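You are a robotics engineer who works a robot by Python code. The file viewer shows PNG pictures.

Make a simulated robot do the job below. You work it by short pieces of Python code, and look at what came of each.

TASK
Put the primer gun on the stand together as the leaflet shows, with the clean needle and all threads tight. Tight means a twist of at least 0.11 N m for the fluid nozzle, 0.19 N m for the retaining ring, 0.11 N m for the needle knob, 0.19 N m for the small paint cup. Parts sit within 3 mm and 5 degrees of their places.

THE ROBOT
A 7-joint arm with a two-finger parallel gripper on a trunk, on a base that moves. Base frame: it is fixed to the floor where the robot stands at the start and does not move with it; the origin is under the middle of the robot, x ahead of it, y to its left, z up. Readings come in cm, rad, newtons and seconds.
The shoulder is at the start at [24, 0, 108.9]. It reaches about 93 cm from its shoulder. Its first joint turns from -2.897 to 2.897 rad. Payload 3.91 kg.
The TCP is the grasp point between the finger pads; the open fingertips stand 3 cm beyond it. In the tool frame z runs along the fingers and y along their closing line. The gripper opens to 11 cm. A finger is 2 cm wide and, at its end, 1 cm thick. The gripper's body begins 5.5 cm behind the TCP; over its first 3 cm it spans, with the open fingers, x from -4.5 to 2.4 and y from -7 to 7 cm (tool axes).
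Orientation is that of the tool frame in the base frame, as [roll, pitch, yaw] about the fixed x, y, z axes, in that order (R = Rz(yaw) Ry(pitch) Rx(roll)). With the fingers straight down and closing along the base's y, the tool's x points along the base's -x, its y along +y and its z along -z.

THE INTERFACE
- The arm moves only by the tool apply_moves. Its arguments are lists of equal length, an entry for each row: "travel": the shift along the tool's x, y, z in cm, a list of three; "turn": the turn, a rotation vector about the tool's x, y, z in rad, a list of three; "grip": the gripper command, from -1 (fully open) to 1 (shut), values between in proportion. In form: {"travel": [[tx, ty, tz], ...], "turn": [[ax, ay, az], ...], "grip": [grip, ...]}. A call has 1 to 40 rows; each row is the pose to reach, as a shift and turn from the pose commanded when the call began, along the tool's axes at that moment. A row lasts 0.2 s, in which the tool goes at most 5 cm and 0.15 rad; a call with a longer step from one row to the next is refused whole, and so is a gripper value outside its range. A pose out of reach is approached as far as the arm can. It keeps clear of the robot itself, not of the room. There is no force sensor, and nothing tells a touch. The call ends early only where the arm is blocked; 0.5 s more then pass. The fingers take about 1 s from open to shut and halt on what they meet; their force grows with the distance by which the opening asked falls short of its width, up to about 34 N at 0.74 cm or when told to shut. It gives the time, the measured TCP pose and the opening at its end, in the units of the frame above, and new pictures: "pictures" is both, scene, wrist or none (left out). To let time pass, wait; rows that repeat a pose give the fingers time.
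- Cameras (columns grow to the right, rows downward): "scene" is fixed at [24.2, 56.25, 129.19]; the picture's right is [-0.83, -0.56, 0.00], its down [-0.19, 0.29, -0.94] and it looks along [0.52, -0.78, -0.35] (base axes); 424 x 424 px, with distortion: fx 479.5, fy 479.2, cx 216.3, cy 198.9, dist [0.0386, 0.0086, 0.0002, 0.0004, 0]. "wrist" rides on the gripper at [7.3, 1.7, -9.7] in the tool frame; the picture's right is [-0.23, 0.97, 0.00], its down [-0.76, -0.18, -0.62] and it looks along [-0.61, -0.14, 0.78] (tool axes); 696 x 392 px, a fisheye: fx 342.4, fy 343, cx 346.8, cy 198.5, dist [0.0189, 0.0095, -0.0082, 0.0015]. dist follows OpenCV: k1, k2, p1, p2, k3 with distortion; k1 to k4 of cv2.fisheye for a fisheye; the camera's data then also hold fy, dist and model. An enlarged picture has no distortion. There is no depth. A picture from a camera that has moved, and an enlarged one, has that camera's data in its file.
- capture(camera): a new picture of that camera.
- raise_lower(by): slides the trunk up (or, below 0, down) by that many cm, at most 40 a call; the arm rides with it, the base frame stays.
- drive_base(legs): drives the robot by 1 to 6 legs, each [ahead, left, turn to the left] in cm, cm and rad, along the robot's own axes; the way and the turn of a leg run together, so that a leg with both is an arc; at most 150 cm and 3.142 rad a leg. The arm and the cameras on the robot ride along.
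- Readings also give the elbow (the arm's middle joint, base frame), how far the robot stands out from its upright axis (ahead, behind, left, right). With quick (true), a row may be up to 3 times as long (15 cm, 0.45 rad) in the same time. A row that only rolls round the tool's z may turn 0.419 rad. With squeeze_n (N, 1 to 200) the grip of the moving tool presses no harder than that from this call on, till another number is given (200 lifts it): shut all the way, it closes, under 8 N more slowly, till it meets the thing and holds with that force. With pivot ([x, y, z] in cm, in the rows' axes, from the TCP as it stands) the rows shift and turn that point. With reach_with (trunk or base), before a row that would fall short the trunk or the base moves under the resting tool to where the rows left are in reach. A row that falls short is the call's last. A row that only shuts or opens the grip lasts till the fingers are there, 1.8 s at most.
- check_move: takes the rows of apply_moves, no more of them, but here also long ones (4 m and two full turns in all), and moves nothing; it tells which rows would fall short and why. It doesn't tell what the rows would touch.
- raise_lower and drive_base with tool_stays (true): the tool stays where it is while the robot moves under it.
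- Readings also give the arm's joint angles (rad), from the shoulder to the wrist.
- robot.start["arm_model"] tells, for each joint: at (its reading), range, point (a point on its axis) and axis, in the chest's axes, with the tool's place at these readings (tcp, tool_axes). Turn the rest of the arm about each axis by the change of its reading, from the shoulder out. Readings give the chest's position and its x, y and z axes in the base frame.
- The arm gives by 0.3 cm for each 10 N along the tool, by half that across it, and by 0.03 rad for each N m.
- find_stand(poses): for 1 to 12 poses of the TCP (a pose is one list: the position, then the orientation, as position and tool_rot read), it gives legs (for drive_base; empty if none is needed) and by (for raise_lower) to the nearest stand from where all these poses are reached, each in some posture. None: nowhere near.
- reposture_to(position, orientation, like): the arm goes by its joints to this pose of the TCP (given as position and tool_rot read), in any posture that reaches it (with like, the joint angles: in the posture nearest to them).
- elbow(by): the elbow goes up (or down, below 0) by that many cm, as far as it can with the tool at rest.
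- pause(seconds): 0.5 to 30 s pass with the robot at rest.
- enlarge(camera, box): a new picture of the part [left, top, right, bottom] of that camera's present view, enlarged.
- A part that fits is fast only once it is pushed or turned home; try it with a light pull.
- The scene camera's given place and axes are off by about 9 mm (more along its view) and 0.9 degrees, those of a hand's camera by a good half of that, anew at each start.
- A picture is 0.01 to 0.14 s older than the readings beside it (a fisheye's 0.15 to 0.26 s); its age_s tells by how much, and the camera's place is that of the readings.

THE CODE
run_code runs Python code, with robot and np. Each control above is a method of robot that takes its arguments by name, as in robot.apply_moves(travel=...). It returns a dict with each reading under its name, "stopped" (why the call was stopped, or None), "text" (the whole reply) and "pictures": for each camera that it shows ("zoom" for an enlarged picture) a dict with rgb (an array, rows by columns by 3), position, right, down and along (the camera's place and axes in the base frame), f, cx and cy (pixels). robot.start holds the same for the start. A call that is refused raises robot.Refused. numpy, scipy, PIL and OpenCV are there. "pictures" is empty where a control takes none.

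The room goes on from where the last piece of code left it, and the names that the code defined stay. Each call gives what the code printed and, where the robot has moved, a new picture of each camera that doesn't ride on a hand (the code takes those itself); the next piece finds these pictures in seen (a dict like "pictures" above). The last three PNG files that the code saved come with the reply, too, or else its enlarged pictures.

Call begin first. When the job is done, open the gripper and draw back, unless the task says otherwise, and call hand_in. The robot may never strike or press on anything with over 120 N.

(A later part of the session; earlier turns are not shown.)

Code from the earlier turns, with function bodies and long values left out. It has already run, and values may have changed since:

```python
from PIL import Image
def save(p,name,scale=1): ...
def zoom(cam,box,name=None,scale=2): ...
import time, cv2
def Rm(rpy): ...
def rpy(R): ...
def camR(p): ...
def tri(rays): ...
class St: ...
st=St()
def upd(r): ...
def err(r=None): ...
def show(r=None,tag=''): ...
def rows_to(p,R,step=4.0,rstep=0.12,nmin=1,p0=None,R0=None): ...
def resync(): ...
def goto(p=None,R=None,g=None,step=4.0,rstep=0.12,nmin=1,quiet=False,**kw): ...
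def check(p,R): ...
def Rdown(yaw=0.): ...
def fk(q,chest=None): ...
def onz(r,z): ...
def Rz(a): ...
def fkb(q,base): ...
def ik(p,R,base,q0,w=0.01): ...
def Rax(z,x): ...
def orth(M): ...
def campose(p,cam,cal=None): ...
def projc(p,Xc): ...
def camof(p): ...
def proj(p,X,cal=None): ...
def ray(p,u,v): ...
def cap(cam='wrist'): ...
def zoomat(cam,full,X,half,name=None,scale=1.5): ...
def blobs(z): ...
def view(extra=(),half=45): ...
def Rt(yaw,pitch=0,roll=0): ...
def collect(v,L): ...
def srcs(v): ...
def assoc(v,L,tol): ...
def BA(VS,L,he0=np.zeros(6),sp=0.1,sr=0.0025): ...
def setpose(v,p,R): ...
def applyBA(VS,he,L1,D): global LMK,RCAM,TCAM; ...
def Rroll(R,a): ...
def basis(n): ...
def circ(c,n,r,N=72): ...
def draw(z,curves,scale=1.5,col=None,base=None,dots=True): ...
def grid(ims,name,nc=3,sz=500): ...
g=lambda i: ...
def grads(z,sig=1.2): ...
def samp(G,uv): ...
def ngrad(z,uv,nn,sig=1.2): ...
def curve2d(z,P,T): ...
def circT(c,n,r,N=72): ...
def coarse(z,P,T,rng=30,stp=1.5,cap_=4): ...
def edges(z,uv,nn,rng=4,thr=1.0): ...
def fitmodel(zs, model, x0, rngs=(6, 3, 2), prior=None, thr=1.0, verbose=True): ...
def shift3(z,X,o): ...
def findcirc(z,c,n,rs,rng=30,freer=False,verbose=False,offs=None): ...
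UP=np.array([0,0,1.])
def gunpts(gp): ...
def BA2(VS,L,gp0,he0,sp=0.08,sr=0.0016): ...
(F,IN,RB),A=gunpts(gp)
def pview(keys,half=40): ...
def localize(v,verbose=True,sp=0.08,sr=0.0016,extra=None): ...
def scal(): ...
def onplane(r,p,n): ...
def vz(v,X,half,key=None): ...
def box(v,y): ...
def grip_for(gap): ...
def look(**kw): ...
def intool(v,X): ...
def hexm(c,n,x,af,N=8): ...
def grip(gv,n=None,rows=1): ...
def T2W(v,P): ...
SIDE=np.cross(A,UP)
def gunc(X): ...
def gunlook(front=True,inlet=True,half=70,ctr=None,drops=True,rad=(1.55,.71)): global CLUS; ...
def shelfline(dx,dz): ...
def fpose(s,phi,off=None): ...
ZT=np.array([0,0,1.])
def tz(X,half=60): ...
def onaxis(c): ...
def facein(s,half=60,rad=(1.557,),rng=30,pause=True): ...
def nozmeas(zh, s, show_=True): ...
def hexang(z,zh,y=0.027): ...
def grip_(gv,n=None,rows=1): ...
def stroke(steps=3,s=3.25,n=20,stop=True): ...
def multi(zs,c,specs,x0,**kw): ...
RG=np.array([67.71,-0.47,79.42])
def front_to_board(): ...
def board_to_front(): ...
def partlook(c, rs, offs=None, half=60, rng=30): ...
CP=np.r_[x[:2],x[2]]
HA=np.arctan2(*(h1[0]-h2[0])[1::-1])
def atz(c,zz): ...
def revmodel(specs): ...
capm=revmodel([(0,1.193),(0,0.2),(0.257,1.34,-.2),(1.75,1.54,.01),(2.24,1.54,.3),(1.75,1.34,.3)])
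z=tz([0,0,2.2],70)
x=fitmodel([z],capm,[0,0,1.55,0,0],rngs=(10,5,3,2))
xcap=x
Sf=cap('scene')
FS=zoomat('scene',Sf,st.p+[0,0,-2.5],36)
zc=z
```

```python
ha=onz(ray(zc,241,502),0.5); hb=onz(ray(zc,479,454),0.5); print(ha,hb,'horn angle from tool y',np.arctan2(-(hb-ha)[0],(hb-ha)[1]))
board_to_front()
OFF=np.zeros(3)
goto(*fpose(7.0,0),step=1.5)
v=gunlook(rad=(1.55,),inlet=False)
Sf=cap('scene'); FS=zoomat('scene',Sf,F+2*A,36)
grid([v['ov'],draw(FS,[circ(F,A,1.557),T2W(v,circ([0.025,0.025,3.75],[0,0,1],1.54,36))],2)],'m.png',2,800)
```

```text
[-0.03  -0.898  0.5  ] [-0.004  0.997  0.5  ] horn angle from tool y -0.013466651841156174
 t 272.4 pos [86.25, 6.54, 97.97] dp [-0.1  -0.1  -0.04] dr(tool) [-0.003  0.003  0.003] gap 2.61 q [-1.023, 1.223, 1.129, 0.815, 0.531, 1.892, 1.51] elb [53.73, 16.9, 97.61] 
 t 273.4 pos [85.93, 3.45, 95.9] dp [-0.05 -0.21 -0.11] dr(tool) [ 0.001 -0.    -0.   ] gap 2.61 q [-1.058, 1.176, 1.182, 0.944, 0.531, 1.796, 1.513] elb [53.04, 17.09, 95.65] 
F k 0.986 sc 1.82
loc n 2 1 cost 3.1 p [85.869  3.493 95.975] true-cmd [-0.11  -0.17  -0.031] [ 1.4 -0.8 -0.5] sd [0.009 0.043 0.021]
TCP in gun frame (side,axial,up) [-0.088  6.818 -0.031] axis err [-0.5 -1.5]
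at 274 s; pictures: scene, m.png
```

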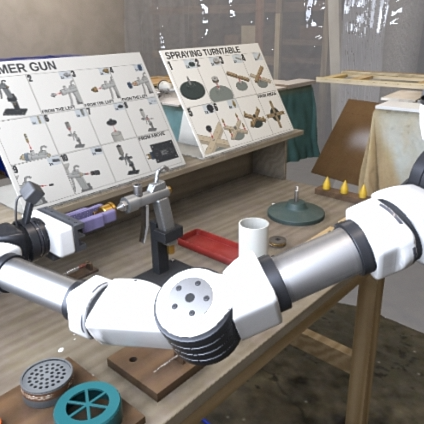

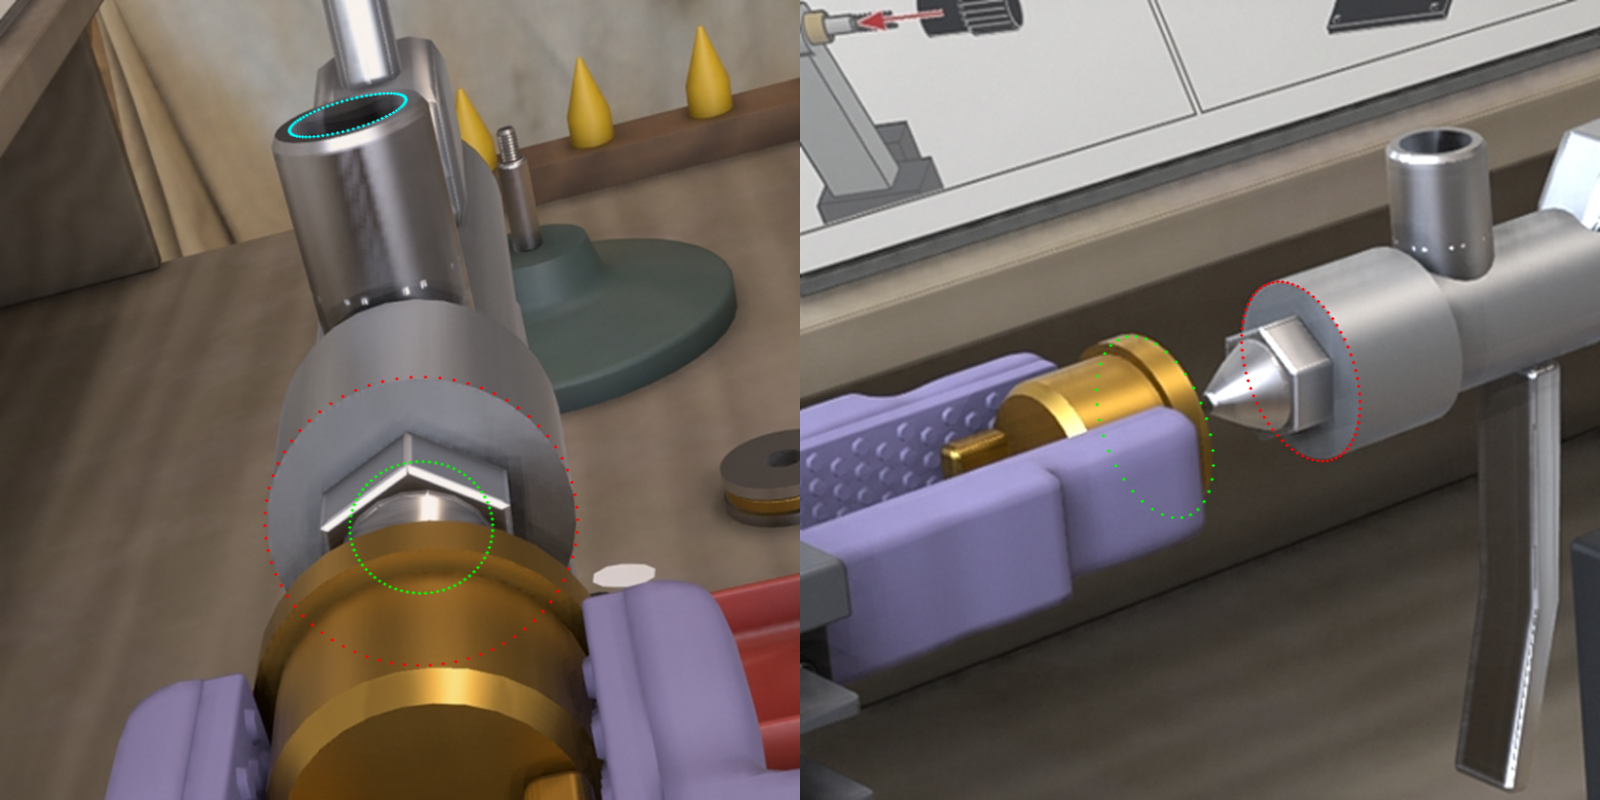

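```python
OFF=0.11*SIDE+0.18*A
ims=[]
def capcheck(s):
    robot.pause(seconds=0.5)
    z=tz([0,0,3.2],75); 
    hm=revmodel([(0,1.553,.25),(2.0,1.553,.45)])
    xh=fitmodel([z],hm,[0,0,s,0,0],rngs=(14,6,3,2),prior=lambda x:np.r_[x[3:]*3000,x[0]*10],verbose=False,thr=.4)
    xc=fitmodel([z],capm,xcap,rngs=(6,3,2),verbose=False)
    print(' head',xh[:3].round(3),'cap',xc.round(3),'gap to face %.3f'%(xh[2]-xc[2]-2.24),'read',gunc(st.last['position']).round(2),'cmd',gunc(st.p-OFF).round(2))
    return draw(z,[hm(xh,z)[0],capm(xc,z)[0]],1)
for s_ in (5.2,4.7,4.4,4.1):
    goto(*fpose(s_,0.013),step=0.4,nmin=2,quiet=True); ims.append(capcheck(s_))
    if gunc(st.last['position'])[1]-s_>0.25: break
grid(ims,'m.png',2,600)
```

```text
head [0.117 0.06  5.008] cap [0.022 0.023 1.514 0.004 0.001] gap to face 1.254 read [-0.07  5.31  0.1 ] cmd [-0.   5.2  0. ]
 head [-0.051 -0.054  4.933] cap [0.022 0.023 1.514 0.004 0.001] gap to face 1.179 read [0.05 4.8  0.04] cmd [0.  4.7 0. ]
 head [-0.081 -0.008  4.636] cap [ 0.023  0.022  1.514  0.004 -0.   ] gap to face 0.882 read [-0.08  4.46 -0.11] cmd [-0.   4.4  0. ]
 head [-0.133  0.021  4.603] cap [0.023 0.022 1.515 0.004 0.   ] gap to face 0.848 read [0.01 4.2  0.02] cmd [0.  4.1 0. ]
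at 280 s; pictures: scene, m.png
```

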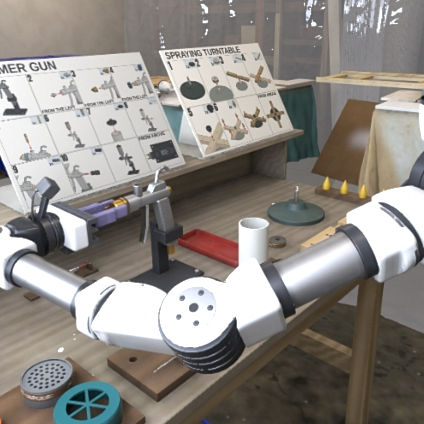

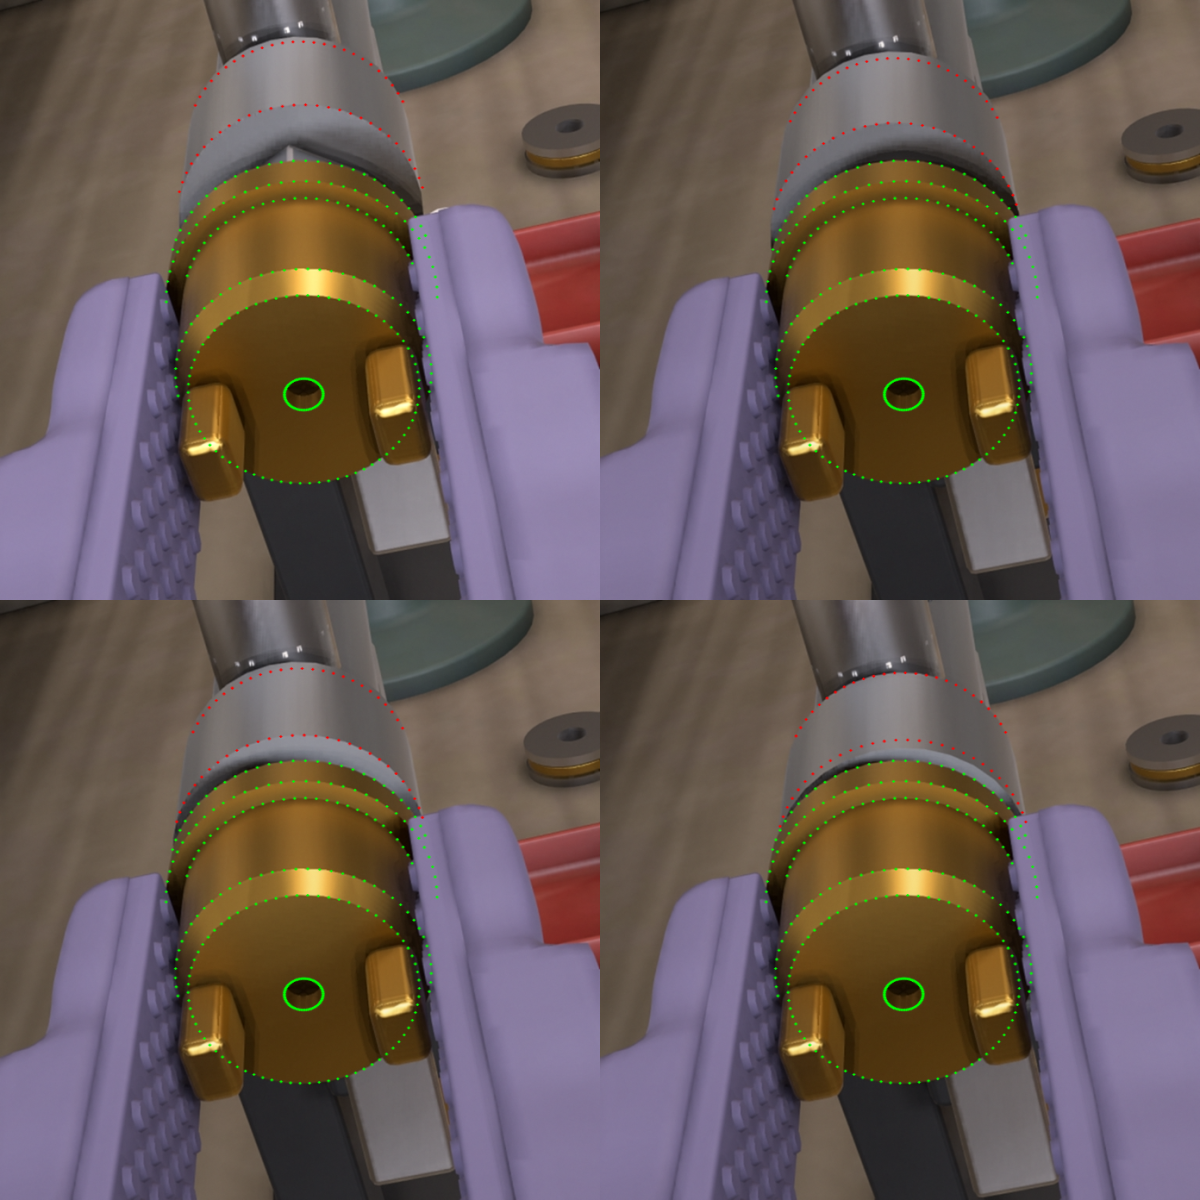

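```python
ims=[]
for s_ in (3.8,3.6,3.4):
    goto(*fpose(s_,0.013),step=0.1,nmin=2,quiet=True); capcheck(s_+0.2); ims.append(tz([0,0,4],40)['rgb'])
Sf=cap('scene'); ims.append(zoomat('scene',Sf,F+1*A,36)['rgb'])
grid(ims,'m.png',2,600); show()
```

```text
head [-0.08   0.055  4.339] cap [0.023 0.023 1.515 0.004 0.001] gap to face 0.585 read [0.09 3.93 0.04] cmd [0.  3.8 0. ]
 head [0.087 0.045 3.589] cap [ 0.025  0.024  1.51   0.003 -0.   ] gap to face -0.162 read [0.03 3.71 0.09] cmd [-0.   3.6  0. ]
 head [0.13  0.068 3.506] cap [0.024 0.024 1.511 0.003 0.   ] gap to face -0.245 read [0.03 3.67 0.1 ] cmd [-0.   3.4  0. ]
 t 282.7 pos [85.59, 0.36, 96.11] dp [-0.07  0.1   0.1 ] dr(tool) [-0.003 -0.004  0.001] gap 2.61 q [-1.072, 1.141, 1.185, 1.061, 0.552, 1.714, 1.489] elb [51.98, 17.42, 94.51]
at 283 s; pictures: scene, m.png
```

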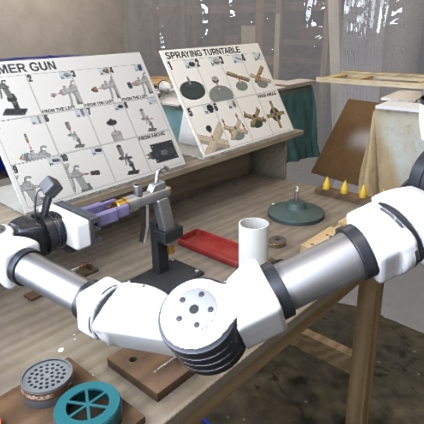

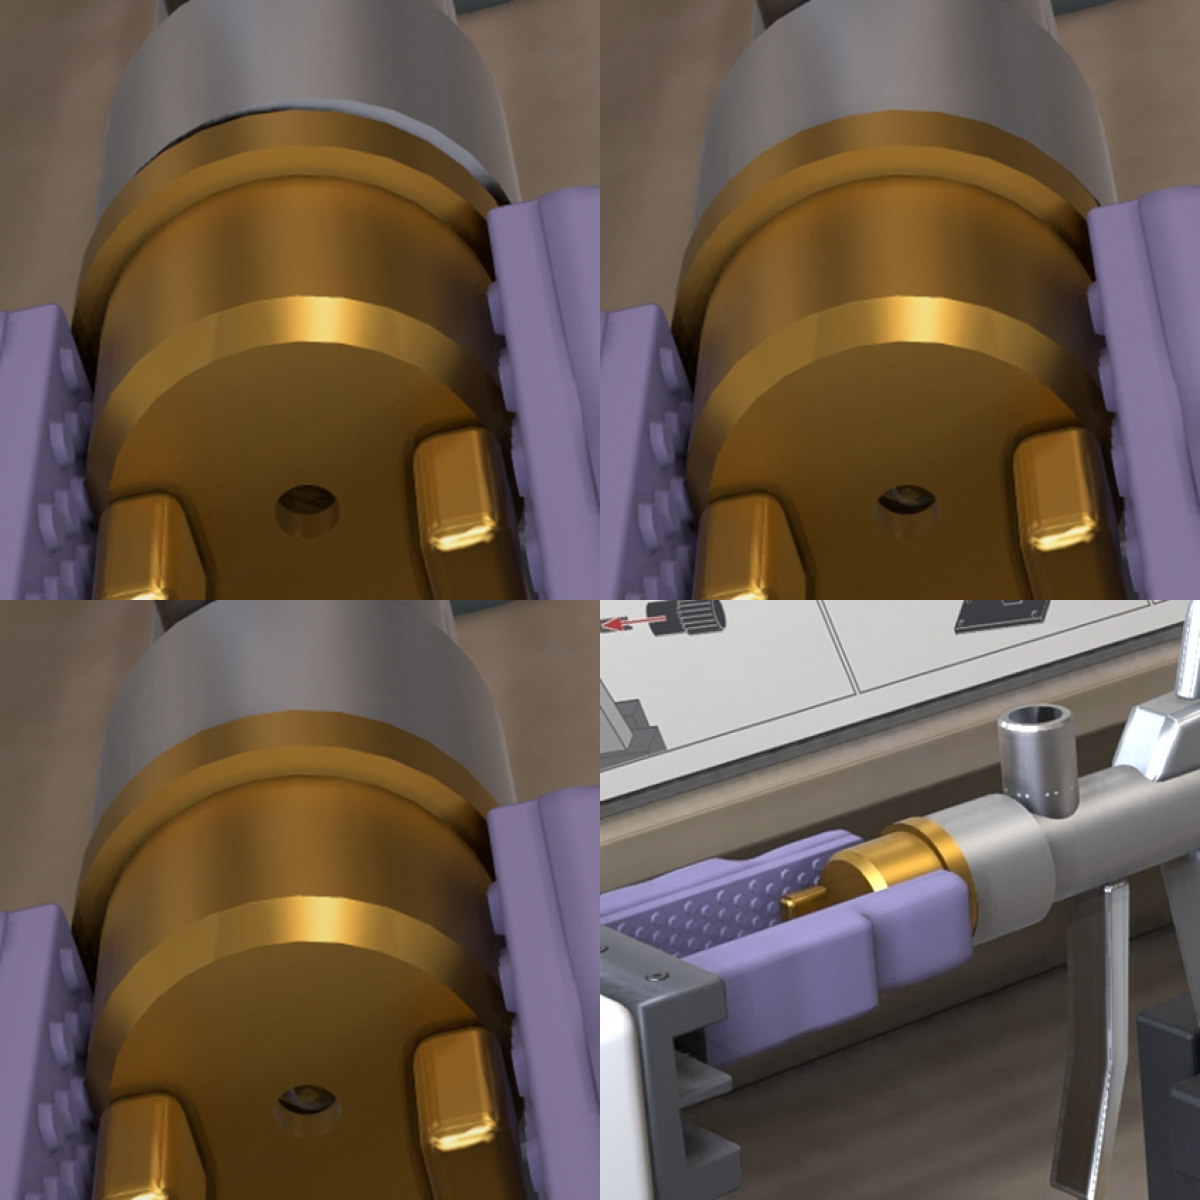

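```python
ims=[]
for s_ in (3.65,3.82):
    goto(*fpose(s_,0.013),step=0.1,nmin=2); robot.pause(seconds=.5); ims.append(tz([0,0,4],40)['rgb'])
grid(ims,'m.png',2,600)
```

```text
t 283.9 pos [85.59, 0.36, 96.11] dp [-0.1  -0.14  0.1 ] dr(tool) [-0.003 -0.002  0.001] gap 2.61 q [-1.072, 1.141, 1.185, 1.059, 0.552, 1.714, 1.489] elb [51.98, 17.42, 94.51] 
 t 284.9 pos [85.6, 0.38, 96.11] dp [-0.11 -0.29  0.1 ] dr(tool) [-0.004 -0.003 -0.001] gap 2.61 q [-1.07, 1.143, 1.183, 1.056, 0.552, 1.719, 1.491] elb [52.48, 16.97, 94.3]
at 285 s; pictures: scene, m.png
```

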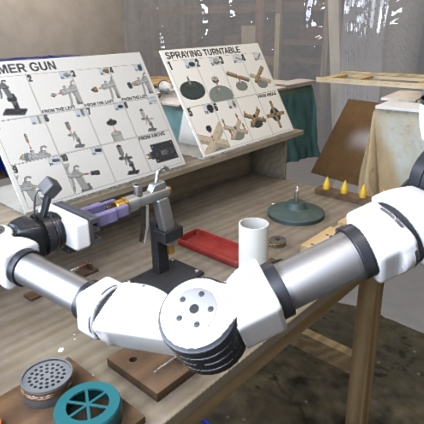

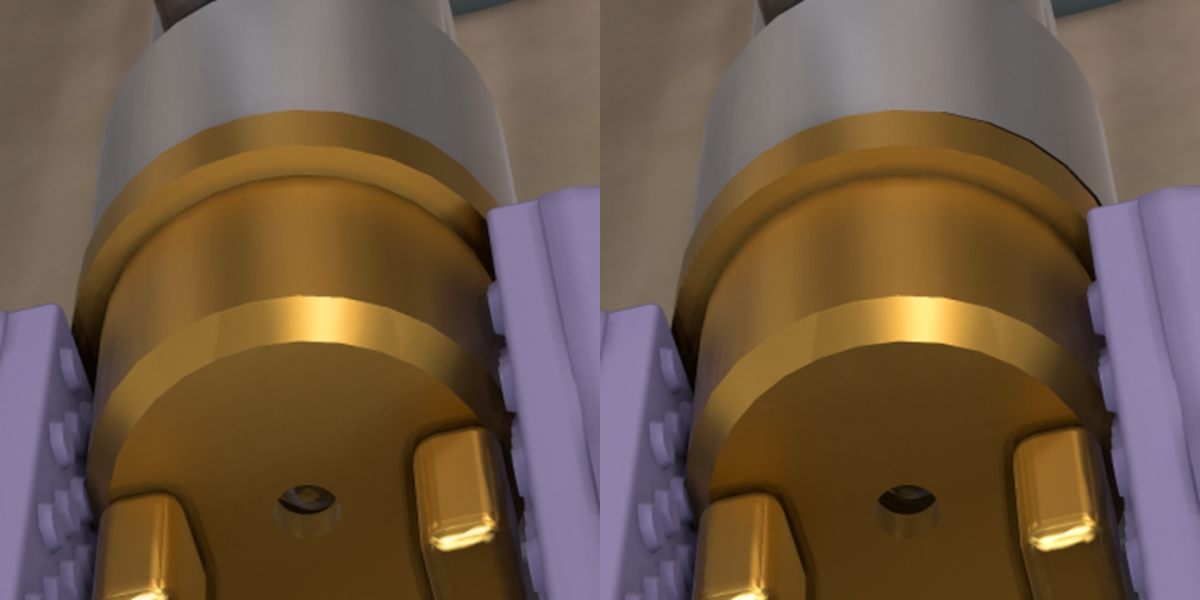

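```python
goto(*fpose(3.4,0.013),step=0.1,nmin=2,quiet=True)
goto(*fpose(3.58,0.013),step=0.1,nmin=2,quiet=True)
grip(grip_for(3.8)); robot.pause(seconds=1); ims=[tz([0,0,3],70)['rgb']]
goto(*fpose(8.5,0.0),step=1)
v=gunlook(rad=(1.55,),inlet=False,front=False,ctr=F+A)
Sf=cap('scene'); FS=zoomat('scene',Sf,F+1*A,36)
def capworld(s0=0): 
    return [circ(F+(s0+2.24)*A,A,1.193),circ(F+(s0+.49)*A,A,1.54),circ(F-2*A,A,1.553),np.array([F+(s0+3.24)*A+sg*0.95*SIDE for sg in (1,-1)])]
grid([ims[0],draw(v['x']['gun'],capworld(),1),draw(FS,capworld(),2)],'m.png',3,600)
```

```text
grip t 288.2 pos [85.83, 0.34, 96.05] dp [ 0.15 -0.09  0.04] dr(tool) [-0.001 -0.001 -0.   ] gap 3.8 q [-1.07, 1.14, 1.182, 1.059, 0.553, 1.712, 1.489] elb [52.54, 17.42, 94.35] 
 t 290.6 pos [86.06, 5.2, 96.03] dp [-0.24 -0.12  0.02] dr(tool) [-0.003 -0.001  0.001] gap 3.8 q [-1.035, 1.192, 1.155, 0.862, 0.541, 1.854, 1.527] elb [53.54, 16.72, 96.19] 
loc n 1 0 cost 0.9 p [86.147  5.177 96.033] true-cmd [-0.15  -0.139  0.026] [ 1.4 -1.4 -1.8] sd [0.037 0.048 0.044]
TCP in gun frame (side,axial,up) [-0.022  8.523  0.026] axis err [-1.8 -1.6]
at 291 s; pictures: scene, m.png
```

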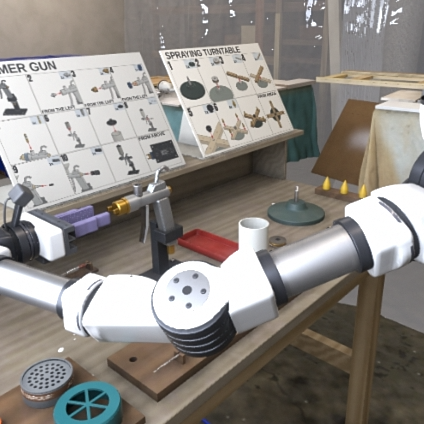

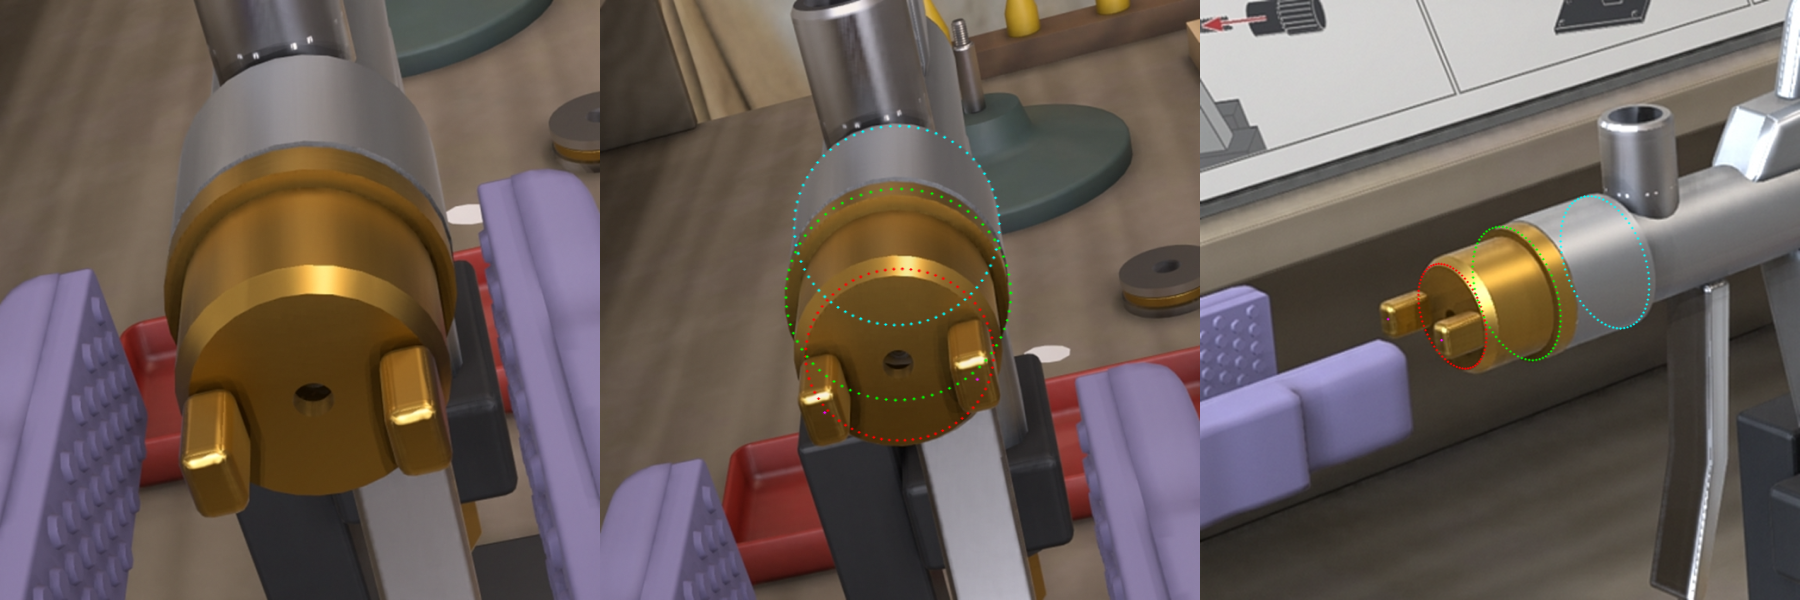

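```python
def capW(x,z):
    n=-A+x[3]*SIDE+x[4]*UP; n/=np.linalg.norm(n); c=F+x[0]*SIDE+x[1]*A+x[2]*UP
    C=campose(z,camof(z))[0]; dv=(C-c)-n*((C-c)@n); dv/=np.linalg.norm(dv); Ps=[];Ts=[]
    for o,r,th in [(0,1.193,-2),(0,.2,-2),(.257,1.34,0),(1.75,1.54,0),(2.24,1.54,.3)]:
        P,T=circT(c+o*n,n,r); m=(P-c-o*n)@dv/r>th; Ps.append(P[m]);Ts.append(T[m])
    return np.vstack(Ps),np.vstack(Ts)
xw=fitmodel([FS],capW,[0,2.24,0,0,0],rngs=(5,3,2),prior=lambda x:np.r_[x[0]*100,x[3]*100]); print('scene only',xw)
front_to_board()
goto([RG[0],RG[1],90],Rt(-0.11),g=grip_for(5.0))
goto([RG[0],RG[1],84.5],step=2)
z=partlook(RG,[1.389,1.91],rng=60); print(atz(z['c'],st.last['position'][2]-RG[2]))
grid([z['ov'],cap()['rgb'][:,152:544]],'m.png',2,696)
```

```text
fit [ 0.001  2.264 -0.035  0.001  0.011] n 216 inl 0.87 med 0.26
scene only [ 0.001  2.264 -0.035  0.001  0.011]
 t 298.4 pos [67.45, -0.6, 89.97] dp [-0.26 -0.13 -0.03] dr(tool) [-0.003 -0.001  0.005] gap 5.01 q [-1.435, 1.602, 1.52, 2.241, 1.517, 1.593, 2.34] elb [42.57, 25.78, 109.55] 
 t 299.4 pos [67.79, -0.65, 84.43] dp [ 0.08 -0.18 -0.07] dr(tool) [-0.001  0.001  0.003] gap 5.01 q [-1.426, 1.543, 1.655, 2.229, 1.644, 1.525, 2.34] elb [42.87, 25.8, 107.07] 
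  part in tool: at cmd depth [0.006 0.142 5.109] by size [0.021 0.145 5.081] expected [-0.   -0.    5.08] k 1.002 sc 3.73
[0.058 0.152 5.01 ]
at 300 s; pictures: scene, m.png
```

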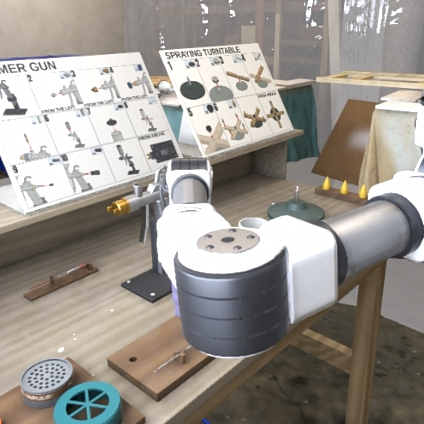

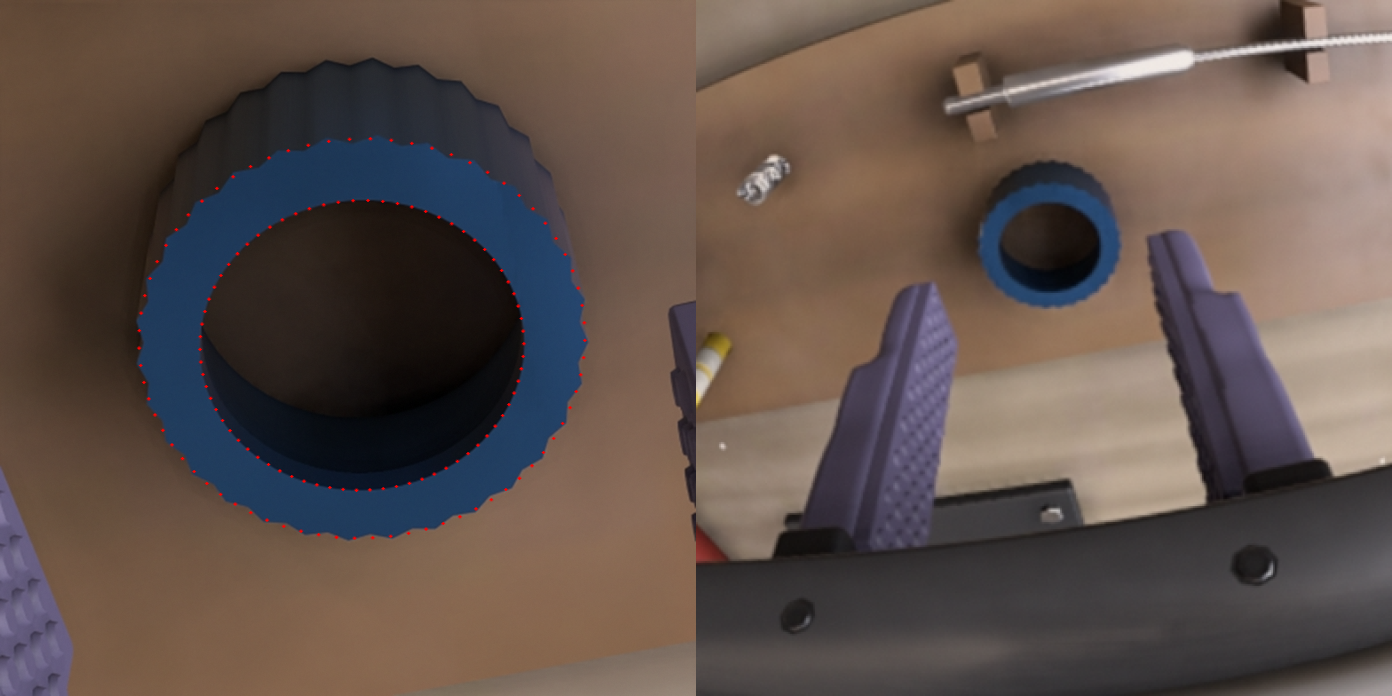

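```python
goto(np.r_[(st.p+st.R@[0.03,0.13,0])[:2],80.9],step=0.8)
z=partlook(RG,[1.389,1.91],rng=40,half=75); c=atz(z['c'],st.last['position'][2]-RG[2]); print(c)
cc=(c+z['c2'])/2
if np.hypot(*cc[:2])<0.3:
    if np.hypot(*cc[:2])>0.06: goto(st.p+st.R@[cc[0],cc[1]-0.02,0],nmin=2,quiet=True)
    grip(1,25)
    goto(st.p+[0,0,1.5],step=0.5,quiet=True)
    goto(st.p+[0,0,6],step=2)
    robot.pause(seconds=0.5)
    ringm=revmodel([(0,1.389),(0,1.91),(1.74,1.91,.4)])
    z=tz([0,0,2.0],80)
    xring=fitmodel([z],ringm,[0,0,1.47,0,0],rngs=(12,6,4,3))
    Image.fromarray(draw(z,[ringm(xring,z)[0]],1.2)).save('m.png')
```

```text
t 301.3 pos [67.55, -0.31, 80.9] dp [-0.14  0.03  0.  ] dr(tool) [-0.001 -0.001  0.003] gap 5.01 q [-1.431, 1.506, 1.738, 2.217, 1.724, 1.477, 2.347] elb [42.8, 25.66, 105.58] 
  part in tool: at cmd depth [-0.061 -0.067  1.467] by size [-0.117 -0.08   1.546] expected [-0.03 -0.13  1.48] k 0.993 sc 3.42
[-0.07  -0.069  1.48 ]
grip t 303.7 pos [67.66, -0.54, 80.99] dp [-0.12 -0.1   0.09] dr(tool) [-0.003 -0.001  0.002] gap 3.84 q [-1.426, 1.506, 1.738, 2.215, 1.724, 1.478, 2.344] elb [42.92, 25.39, 105.49] 
 t 306.2 pos [67.62, -0.39, 88.53] dp [-0.16  0.05  0.13] dr(tool) [-0.003 -0.001  0.002] gap 3.84 q [-1.435, 1.567, 1.574, 2.234, 1.578, 1.573, 2.346] elb [42.6, 25.9, 108.88] 
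fit [ 0.005  0.033  1.512  0.    -0.003] n 148 inl 0.68 med 0.28
at 307 s; pictures: scene, m.png
```

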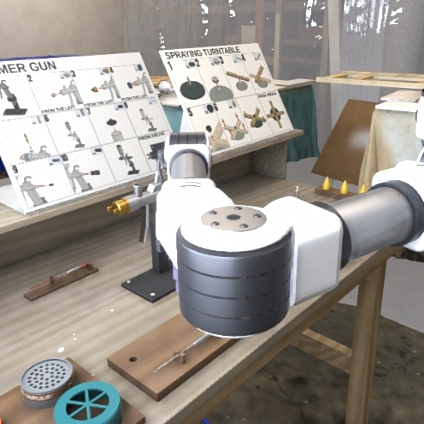

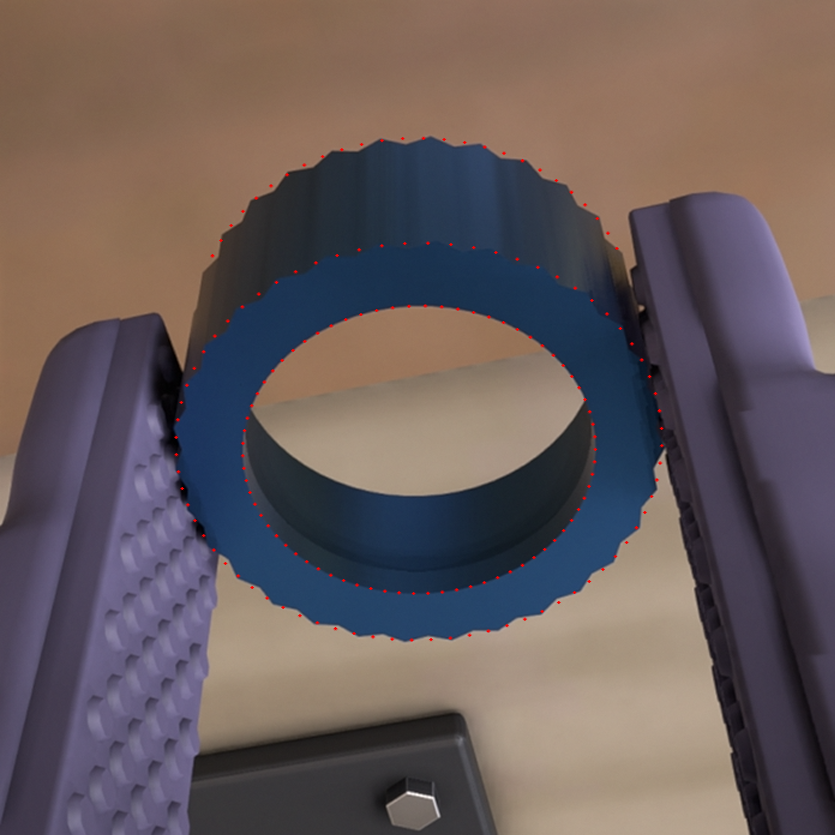

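```python
board_to_front()
OFF=0.05*SIDE+0.15*A
goto(*fpose(7.6,-0.95),step=1.5,rstep=0.15)
def capintool(s,rng=25):
    robot.pause(seconds=0.5)
    z=tz([0,0,s-1.5],80)
    m=revmodel([(0,1.193,-.3),(0.257,1.34,0.1),(1.75,1.54,.1),(2.24,1.54,.3),(4.34,1.553,.45)])
    x0=np.array([0,0,s-2.25,0,0]); o,sc=coarse(z,*m(x0,z),rng=rng,cap_=2); x0[:3]=shift3(z,x0[:3],o)
    x=fitmodel([z],m,x0,rngs=(6,3,2),prior=lambda x:np.r_[x[3:]*300],thr=.4)
    return x,draw(z,[m(x,z)[0]],1)
x,im=capintool(7.6)
v=gunlook(front=False,inlet=False)
Sf=cap('scene'); FS=zoomat('scene',Sf,F+3*A,36)
print(intool(v,F+2.26*A))
grid([im,draw(FS,[T2W(v,circ([0.005,0.033,3.25],ZT,1.91,36)),T2W(v,circ([0.005,0.033,1.51],ZT,1.389,36))],2)],'m.png',2,800)
```

```text
t 314.7 pos [86.26, 6.63, 98.1] dp [-0.09 -0.01  0.09] dr(tool) [-0.001  0.001 -0.   ] gap 3.84 q [-1.025, 1.23, 1.169, 0.803, 0.506, 1.888, 1.534] elb [54.27, 16.99, 98.41] 
 t 316.5 pos [86.04, 4.51, 96.06] dp [-0.08  0.11  0.05] dr(tool) [-0.005 -0.002  0.001] gap 3.84 q [-1.068, 1.267, 1.381, 0.885, 0.365, 1.791, 0.672] elb [53.15, 17.73, 99.05] 
fit [-0.045 -0.034  5.427  0.006 -0.001] n 130 inl 0.92 med 0.23
loc n 0 0 cost 3.7 p [86.056  4.399 96.02 ] true-cmd [-0.066 -0.002  0.013] [-1.6 -2.1 -4.2] sd [0.057 0.076 0.059]
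TCP in gun frame (side,axial,up) [-0.015  7.74   0.013] axis err [-4.2  1.3]
[ 0.019 -0.038  5.48 ]
at 317 s; pictures: scene, m.png
```

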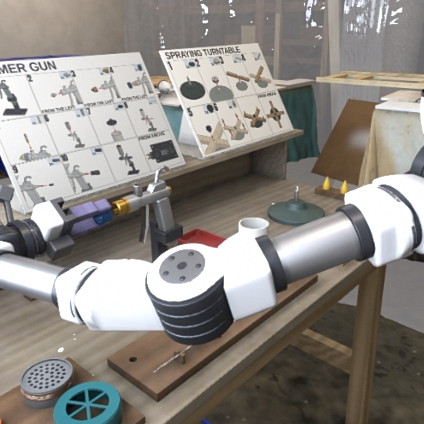

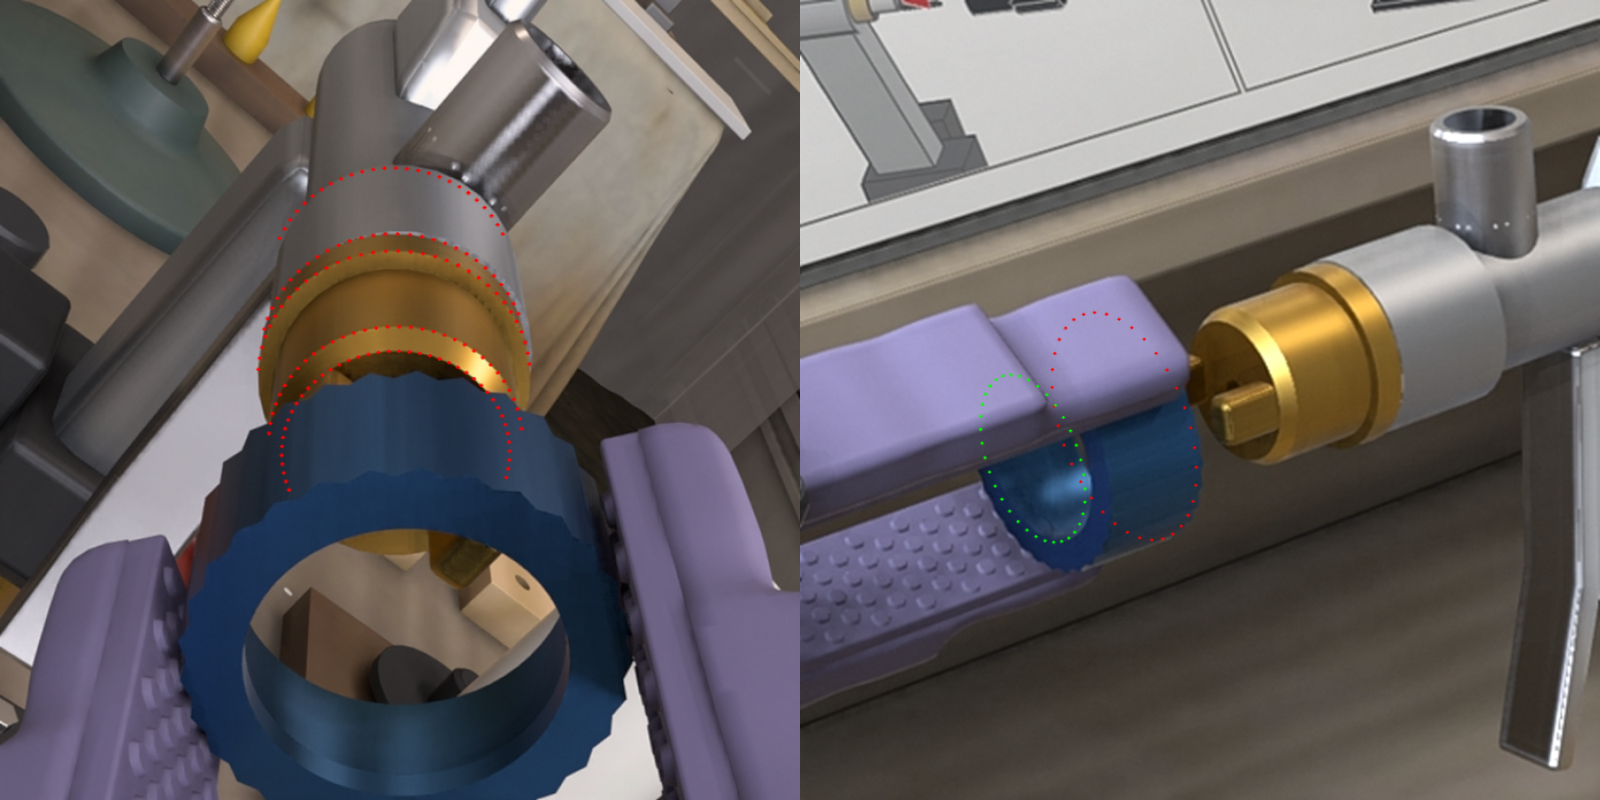

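```python
OFF=OFF+st.R@[-0.04,-0.05,0]-0.09*A
ims=[]
def headback(s):
    z=tz([0,0,3.3],85)
    c,k,P,sc=None,None,None,None
    m=revmodel([(0,1.553,.35)])
    x0=np.array([0,0.03,s+2.1,0,0]); 
    x=fitmodel([z],m,x0,rngs=(14,6,3,2),prior=lambda x:np.r_[x[3:]*3000,x[0]*3000],thr=.4,verbose=False)
    xr=fitmodel([z],ringm,xring,rngs=(6,4,3),verbose=False)
    print('  head back -> axial %.3f y %.3f'%(x[2]-2.1,x[1]),'ring',xr.round(3),'read',gunc(st.last['position']).round(2),'cmd %.2f'%gunc(st.p-OFF)[1])
    z['ov']=draw(z,[m(x,z)[0]],1); z['s']=x[2]-2.1; return z
for s_ in (5.0,4.3,3.9,3.6,3.3,3.05):
    goto(*fpose(s_,-0.95),step=0.5 if s_>4 else .12,nmin=2,quiet=True); robot.pause(seconds=.5); z=headback(s_); ims.append(z['ov'])
    if gunc(st.last['position'])[1]-s_>0.22: break
grid(ims,'m.png',3,600)
```

```text
head back -> axial 5.311 y 0.035 ring [ 0.007  0.037  1.499  0.008 -0.003] read [-0.03  4.89 -0.07] cmd 5.00
  head back -> axial 4.824 y -0.034 ring [-0.005  0.035  1.518  0.004 -0.003] read [-0.06  4.35  0.04] cmd 4.30
  head back -> axial 4.364 y 0.004 ring [ 0.     0.037  1.508  0.007 -0.001] read [-0.16  3.99 -0.05] cmd 3.90
  head back -> axial 4.098 y 0.017 ring [-0.027  0.03   1.551  0.001 -0.006] read [-0.11  3.84  0.  ] cmd 3.60
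at 324 s; pictures: scene, m.png
```

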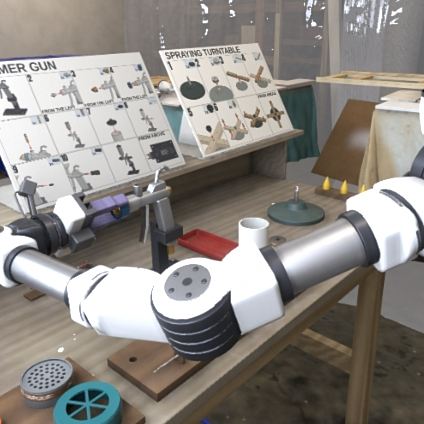

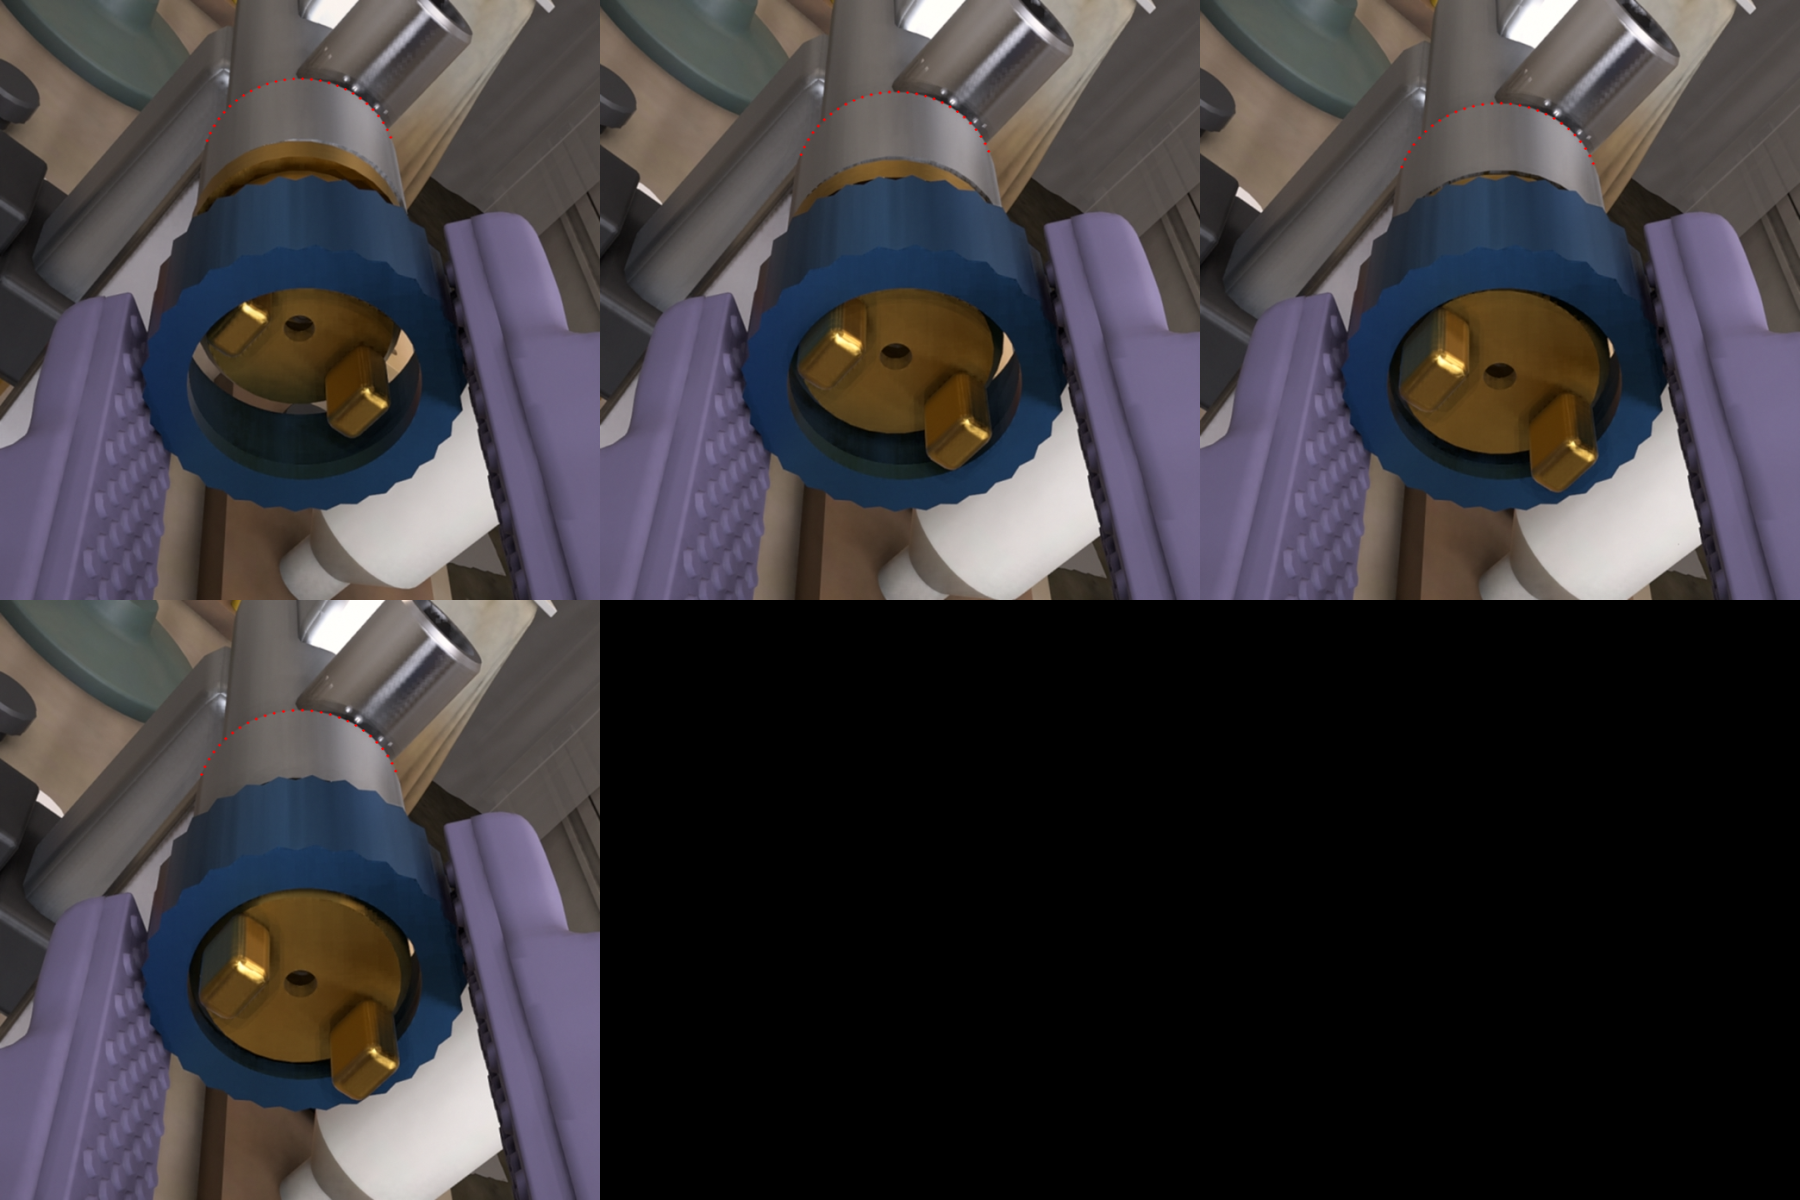

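```python
def ringW(x,z):
    n=-A; c=F+x[0]*SIDE+x[1]*A+x[2]*UP
    C=campose(z,camof(z))[0]; dv=(C-c)-n*((C-c)@n); dv/=np.linalg.norm(dv); Ps=[];Ts=[]
    for o,r,th in [(0,1.389,-2),(0,1.91,-2),(1.74,1.91,.1)]:
        P,T=circT(c+o*n,n,r,120); m=((P-c-o*n)@dv/r>th)&(abs((P-c-o*n)@st.R[:,1])<0.8*r); Ps.append(P[m]);Ts.append(T[m])
    return np.vstack(Ps),np.vstack(Ts)
def ringcheck(s):
    robot.pause(seconds=.5)
    z=tz([0,0,1.8],60)
    m=revmodel([(0,1.193),(0,.2)])
    x0=np.array([0,0,s-2.25,0,0]); o,sc=coarse(z,*m(x0,z),rng=25,cap_=2); x0[:3]=shift3(z,x0[:3],o)
    x=fitmodel([z],m,x0,rngs=(6,3,2),prior=lambda x:np.r_[x[3:]*300],thr=.3)
    Sf=cap('scene'); FS=zoomat('scene',Sf,F+1*A,36)
    print('read',gunc(st.last['position']).round(2),'cmd',gunc(st.p).round(2))
    return x,z,FS,draw(z,[m(x,z)[0]],1)
xa,za,FSa,ima=ringcheck(3.85)
goto(*fpose(4.0,-0.95),step=.2,nmin=2,quiet=True)
xb,zb,FSb,imb=ringcheck(4.1)
grid([ima,cv2.resize(FSa['rgb'],(696,696)),imb,cv2.resize(FSb['rgb'],(696,696))],'m.png',2,696)
```

```text
fit [ 0.042 -0.006  1.574 -0.015  0.005] n 137 inl 0.93 med 0.41
read [-0.11  3.84  0.  ] cmd [ 0.05  3.66 -0.06]
fit [-0.007  0.026  1.739 -0.     0.001] n 136 inl 0.96 med 0.36
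read [-0.01  3.93  0.  ] cmd [ 0.05  4.06 -0.06]
at 326 s; pictures: scene, m.png
```

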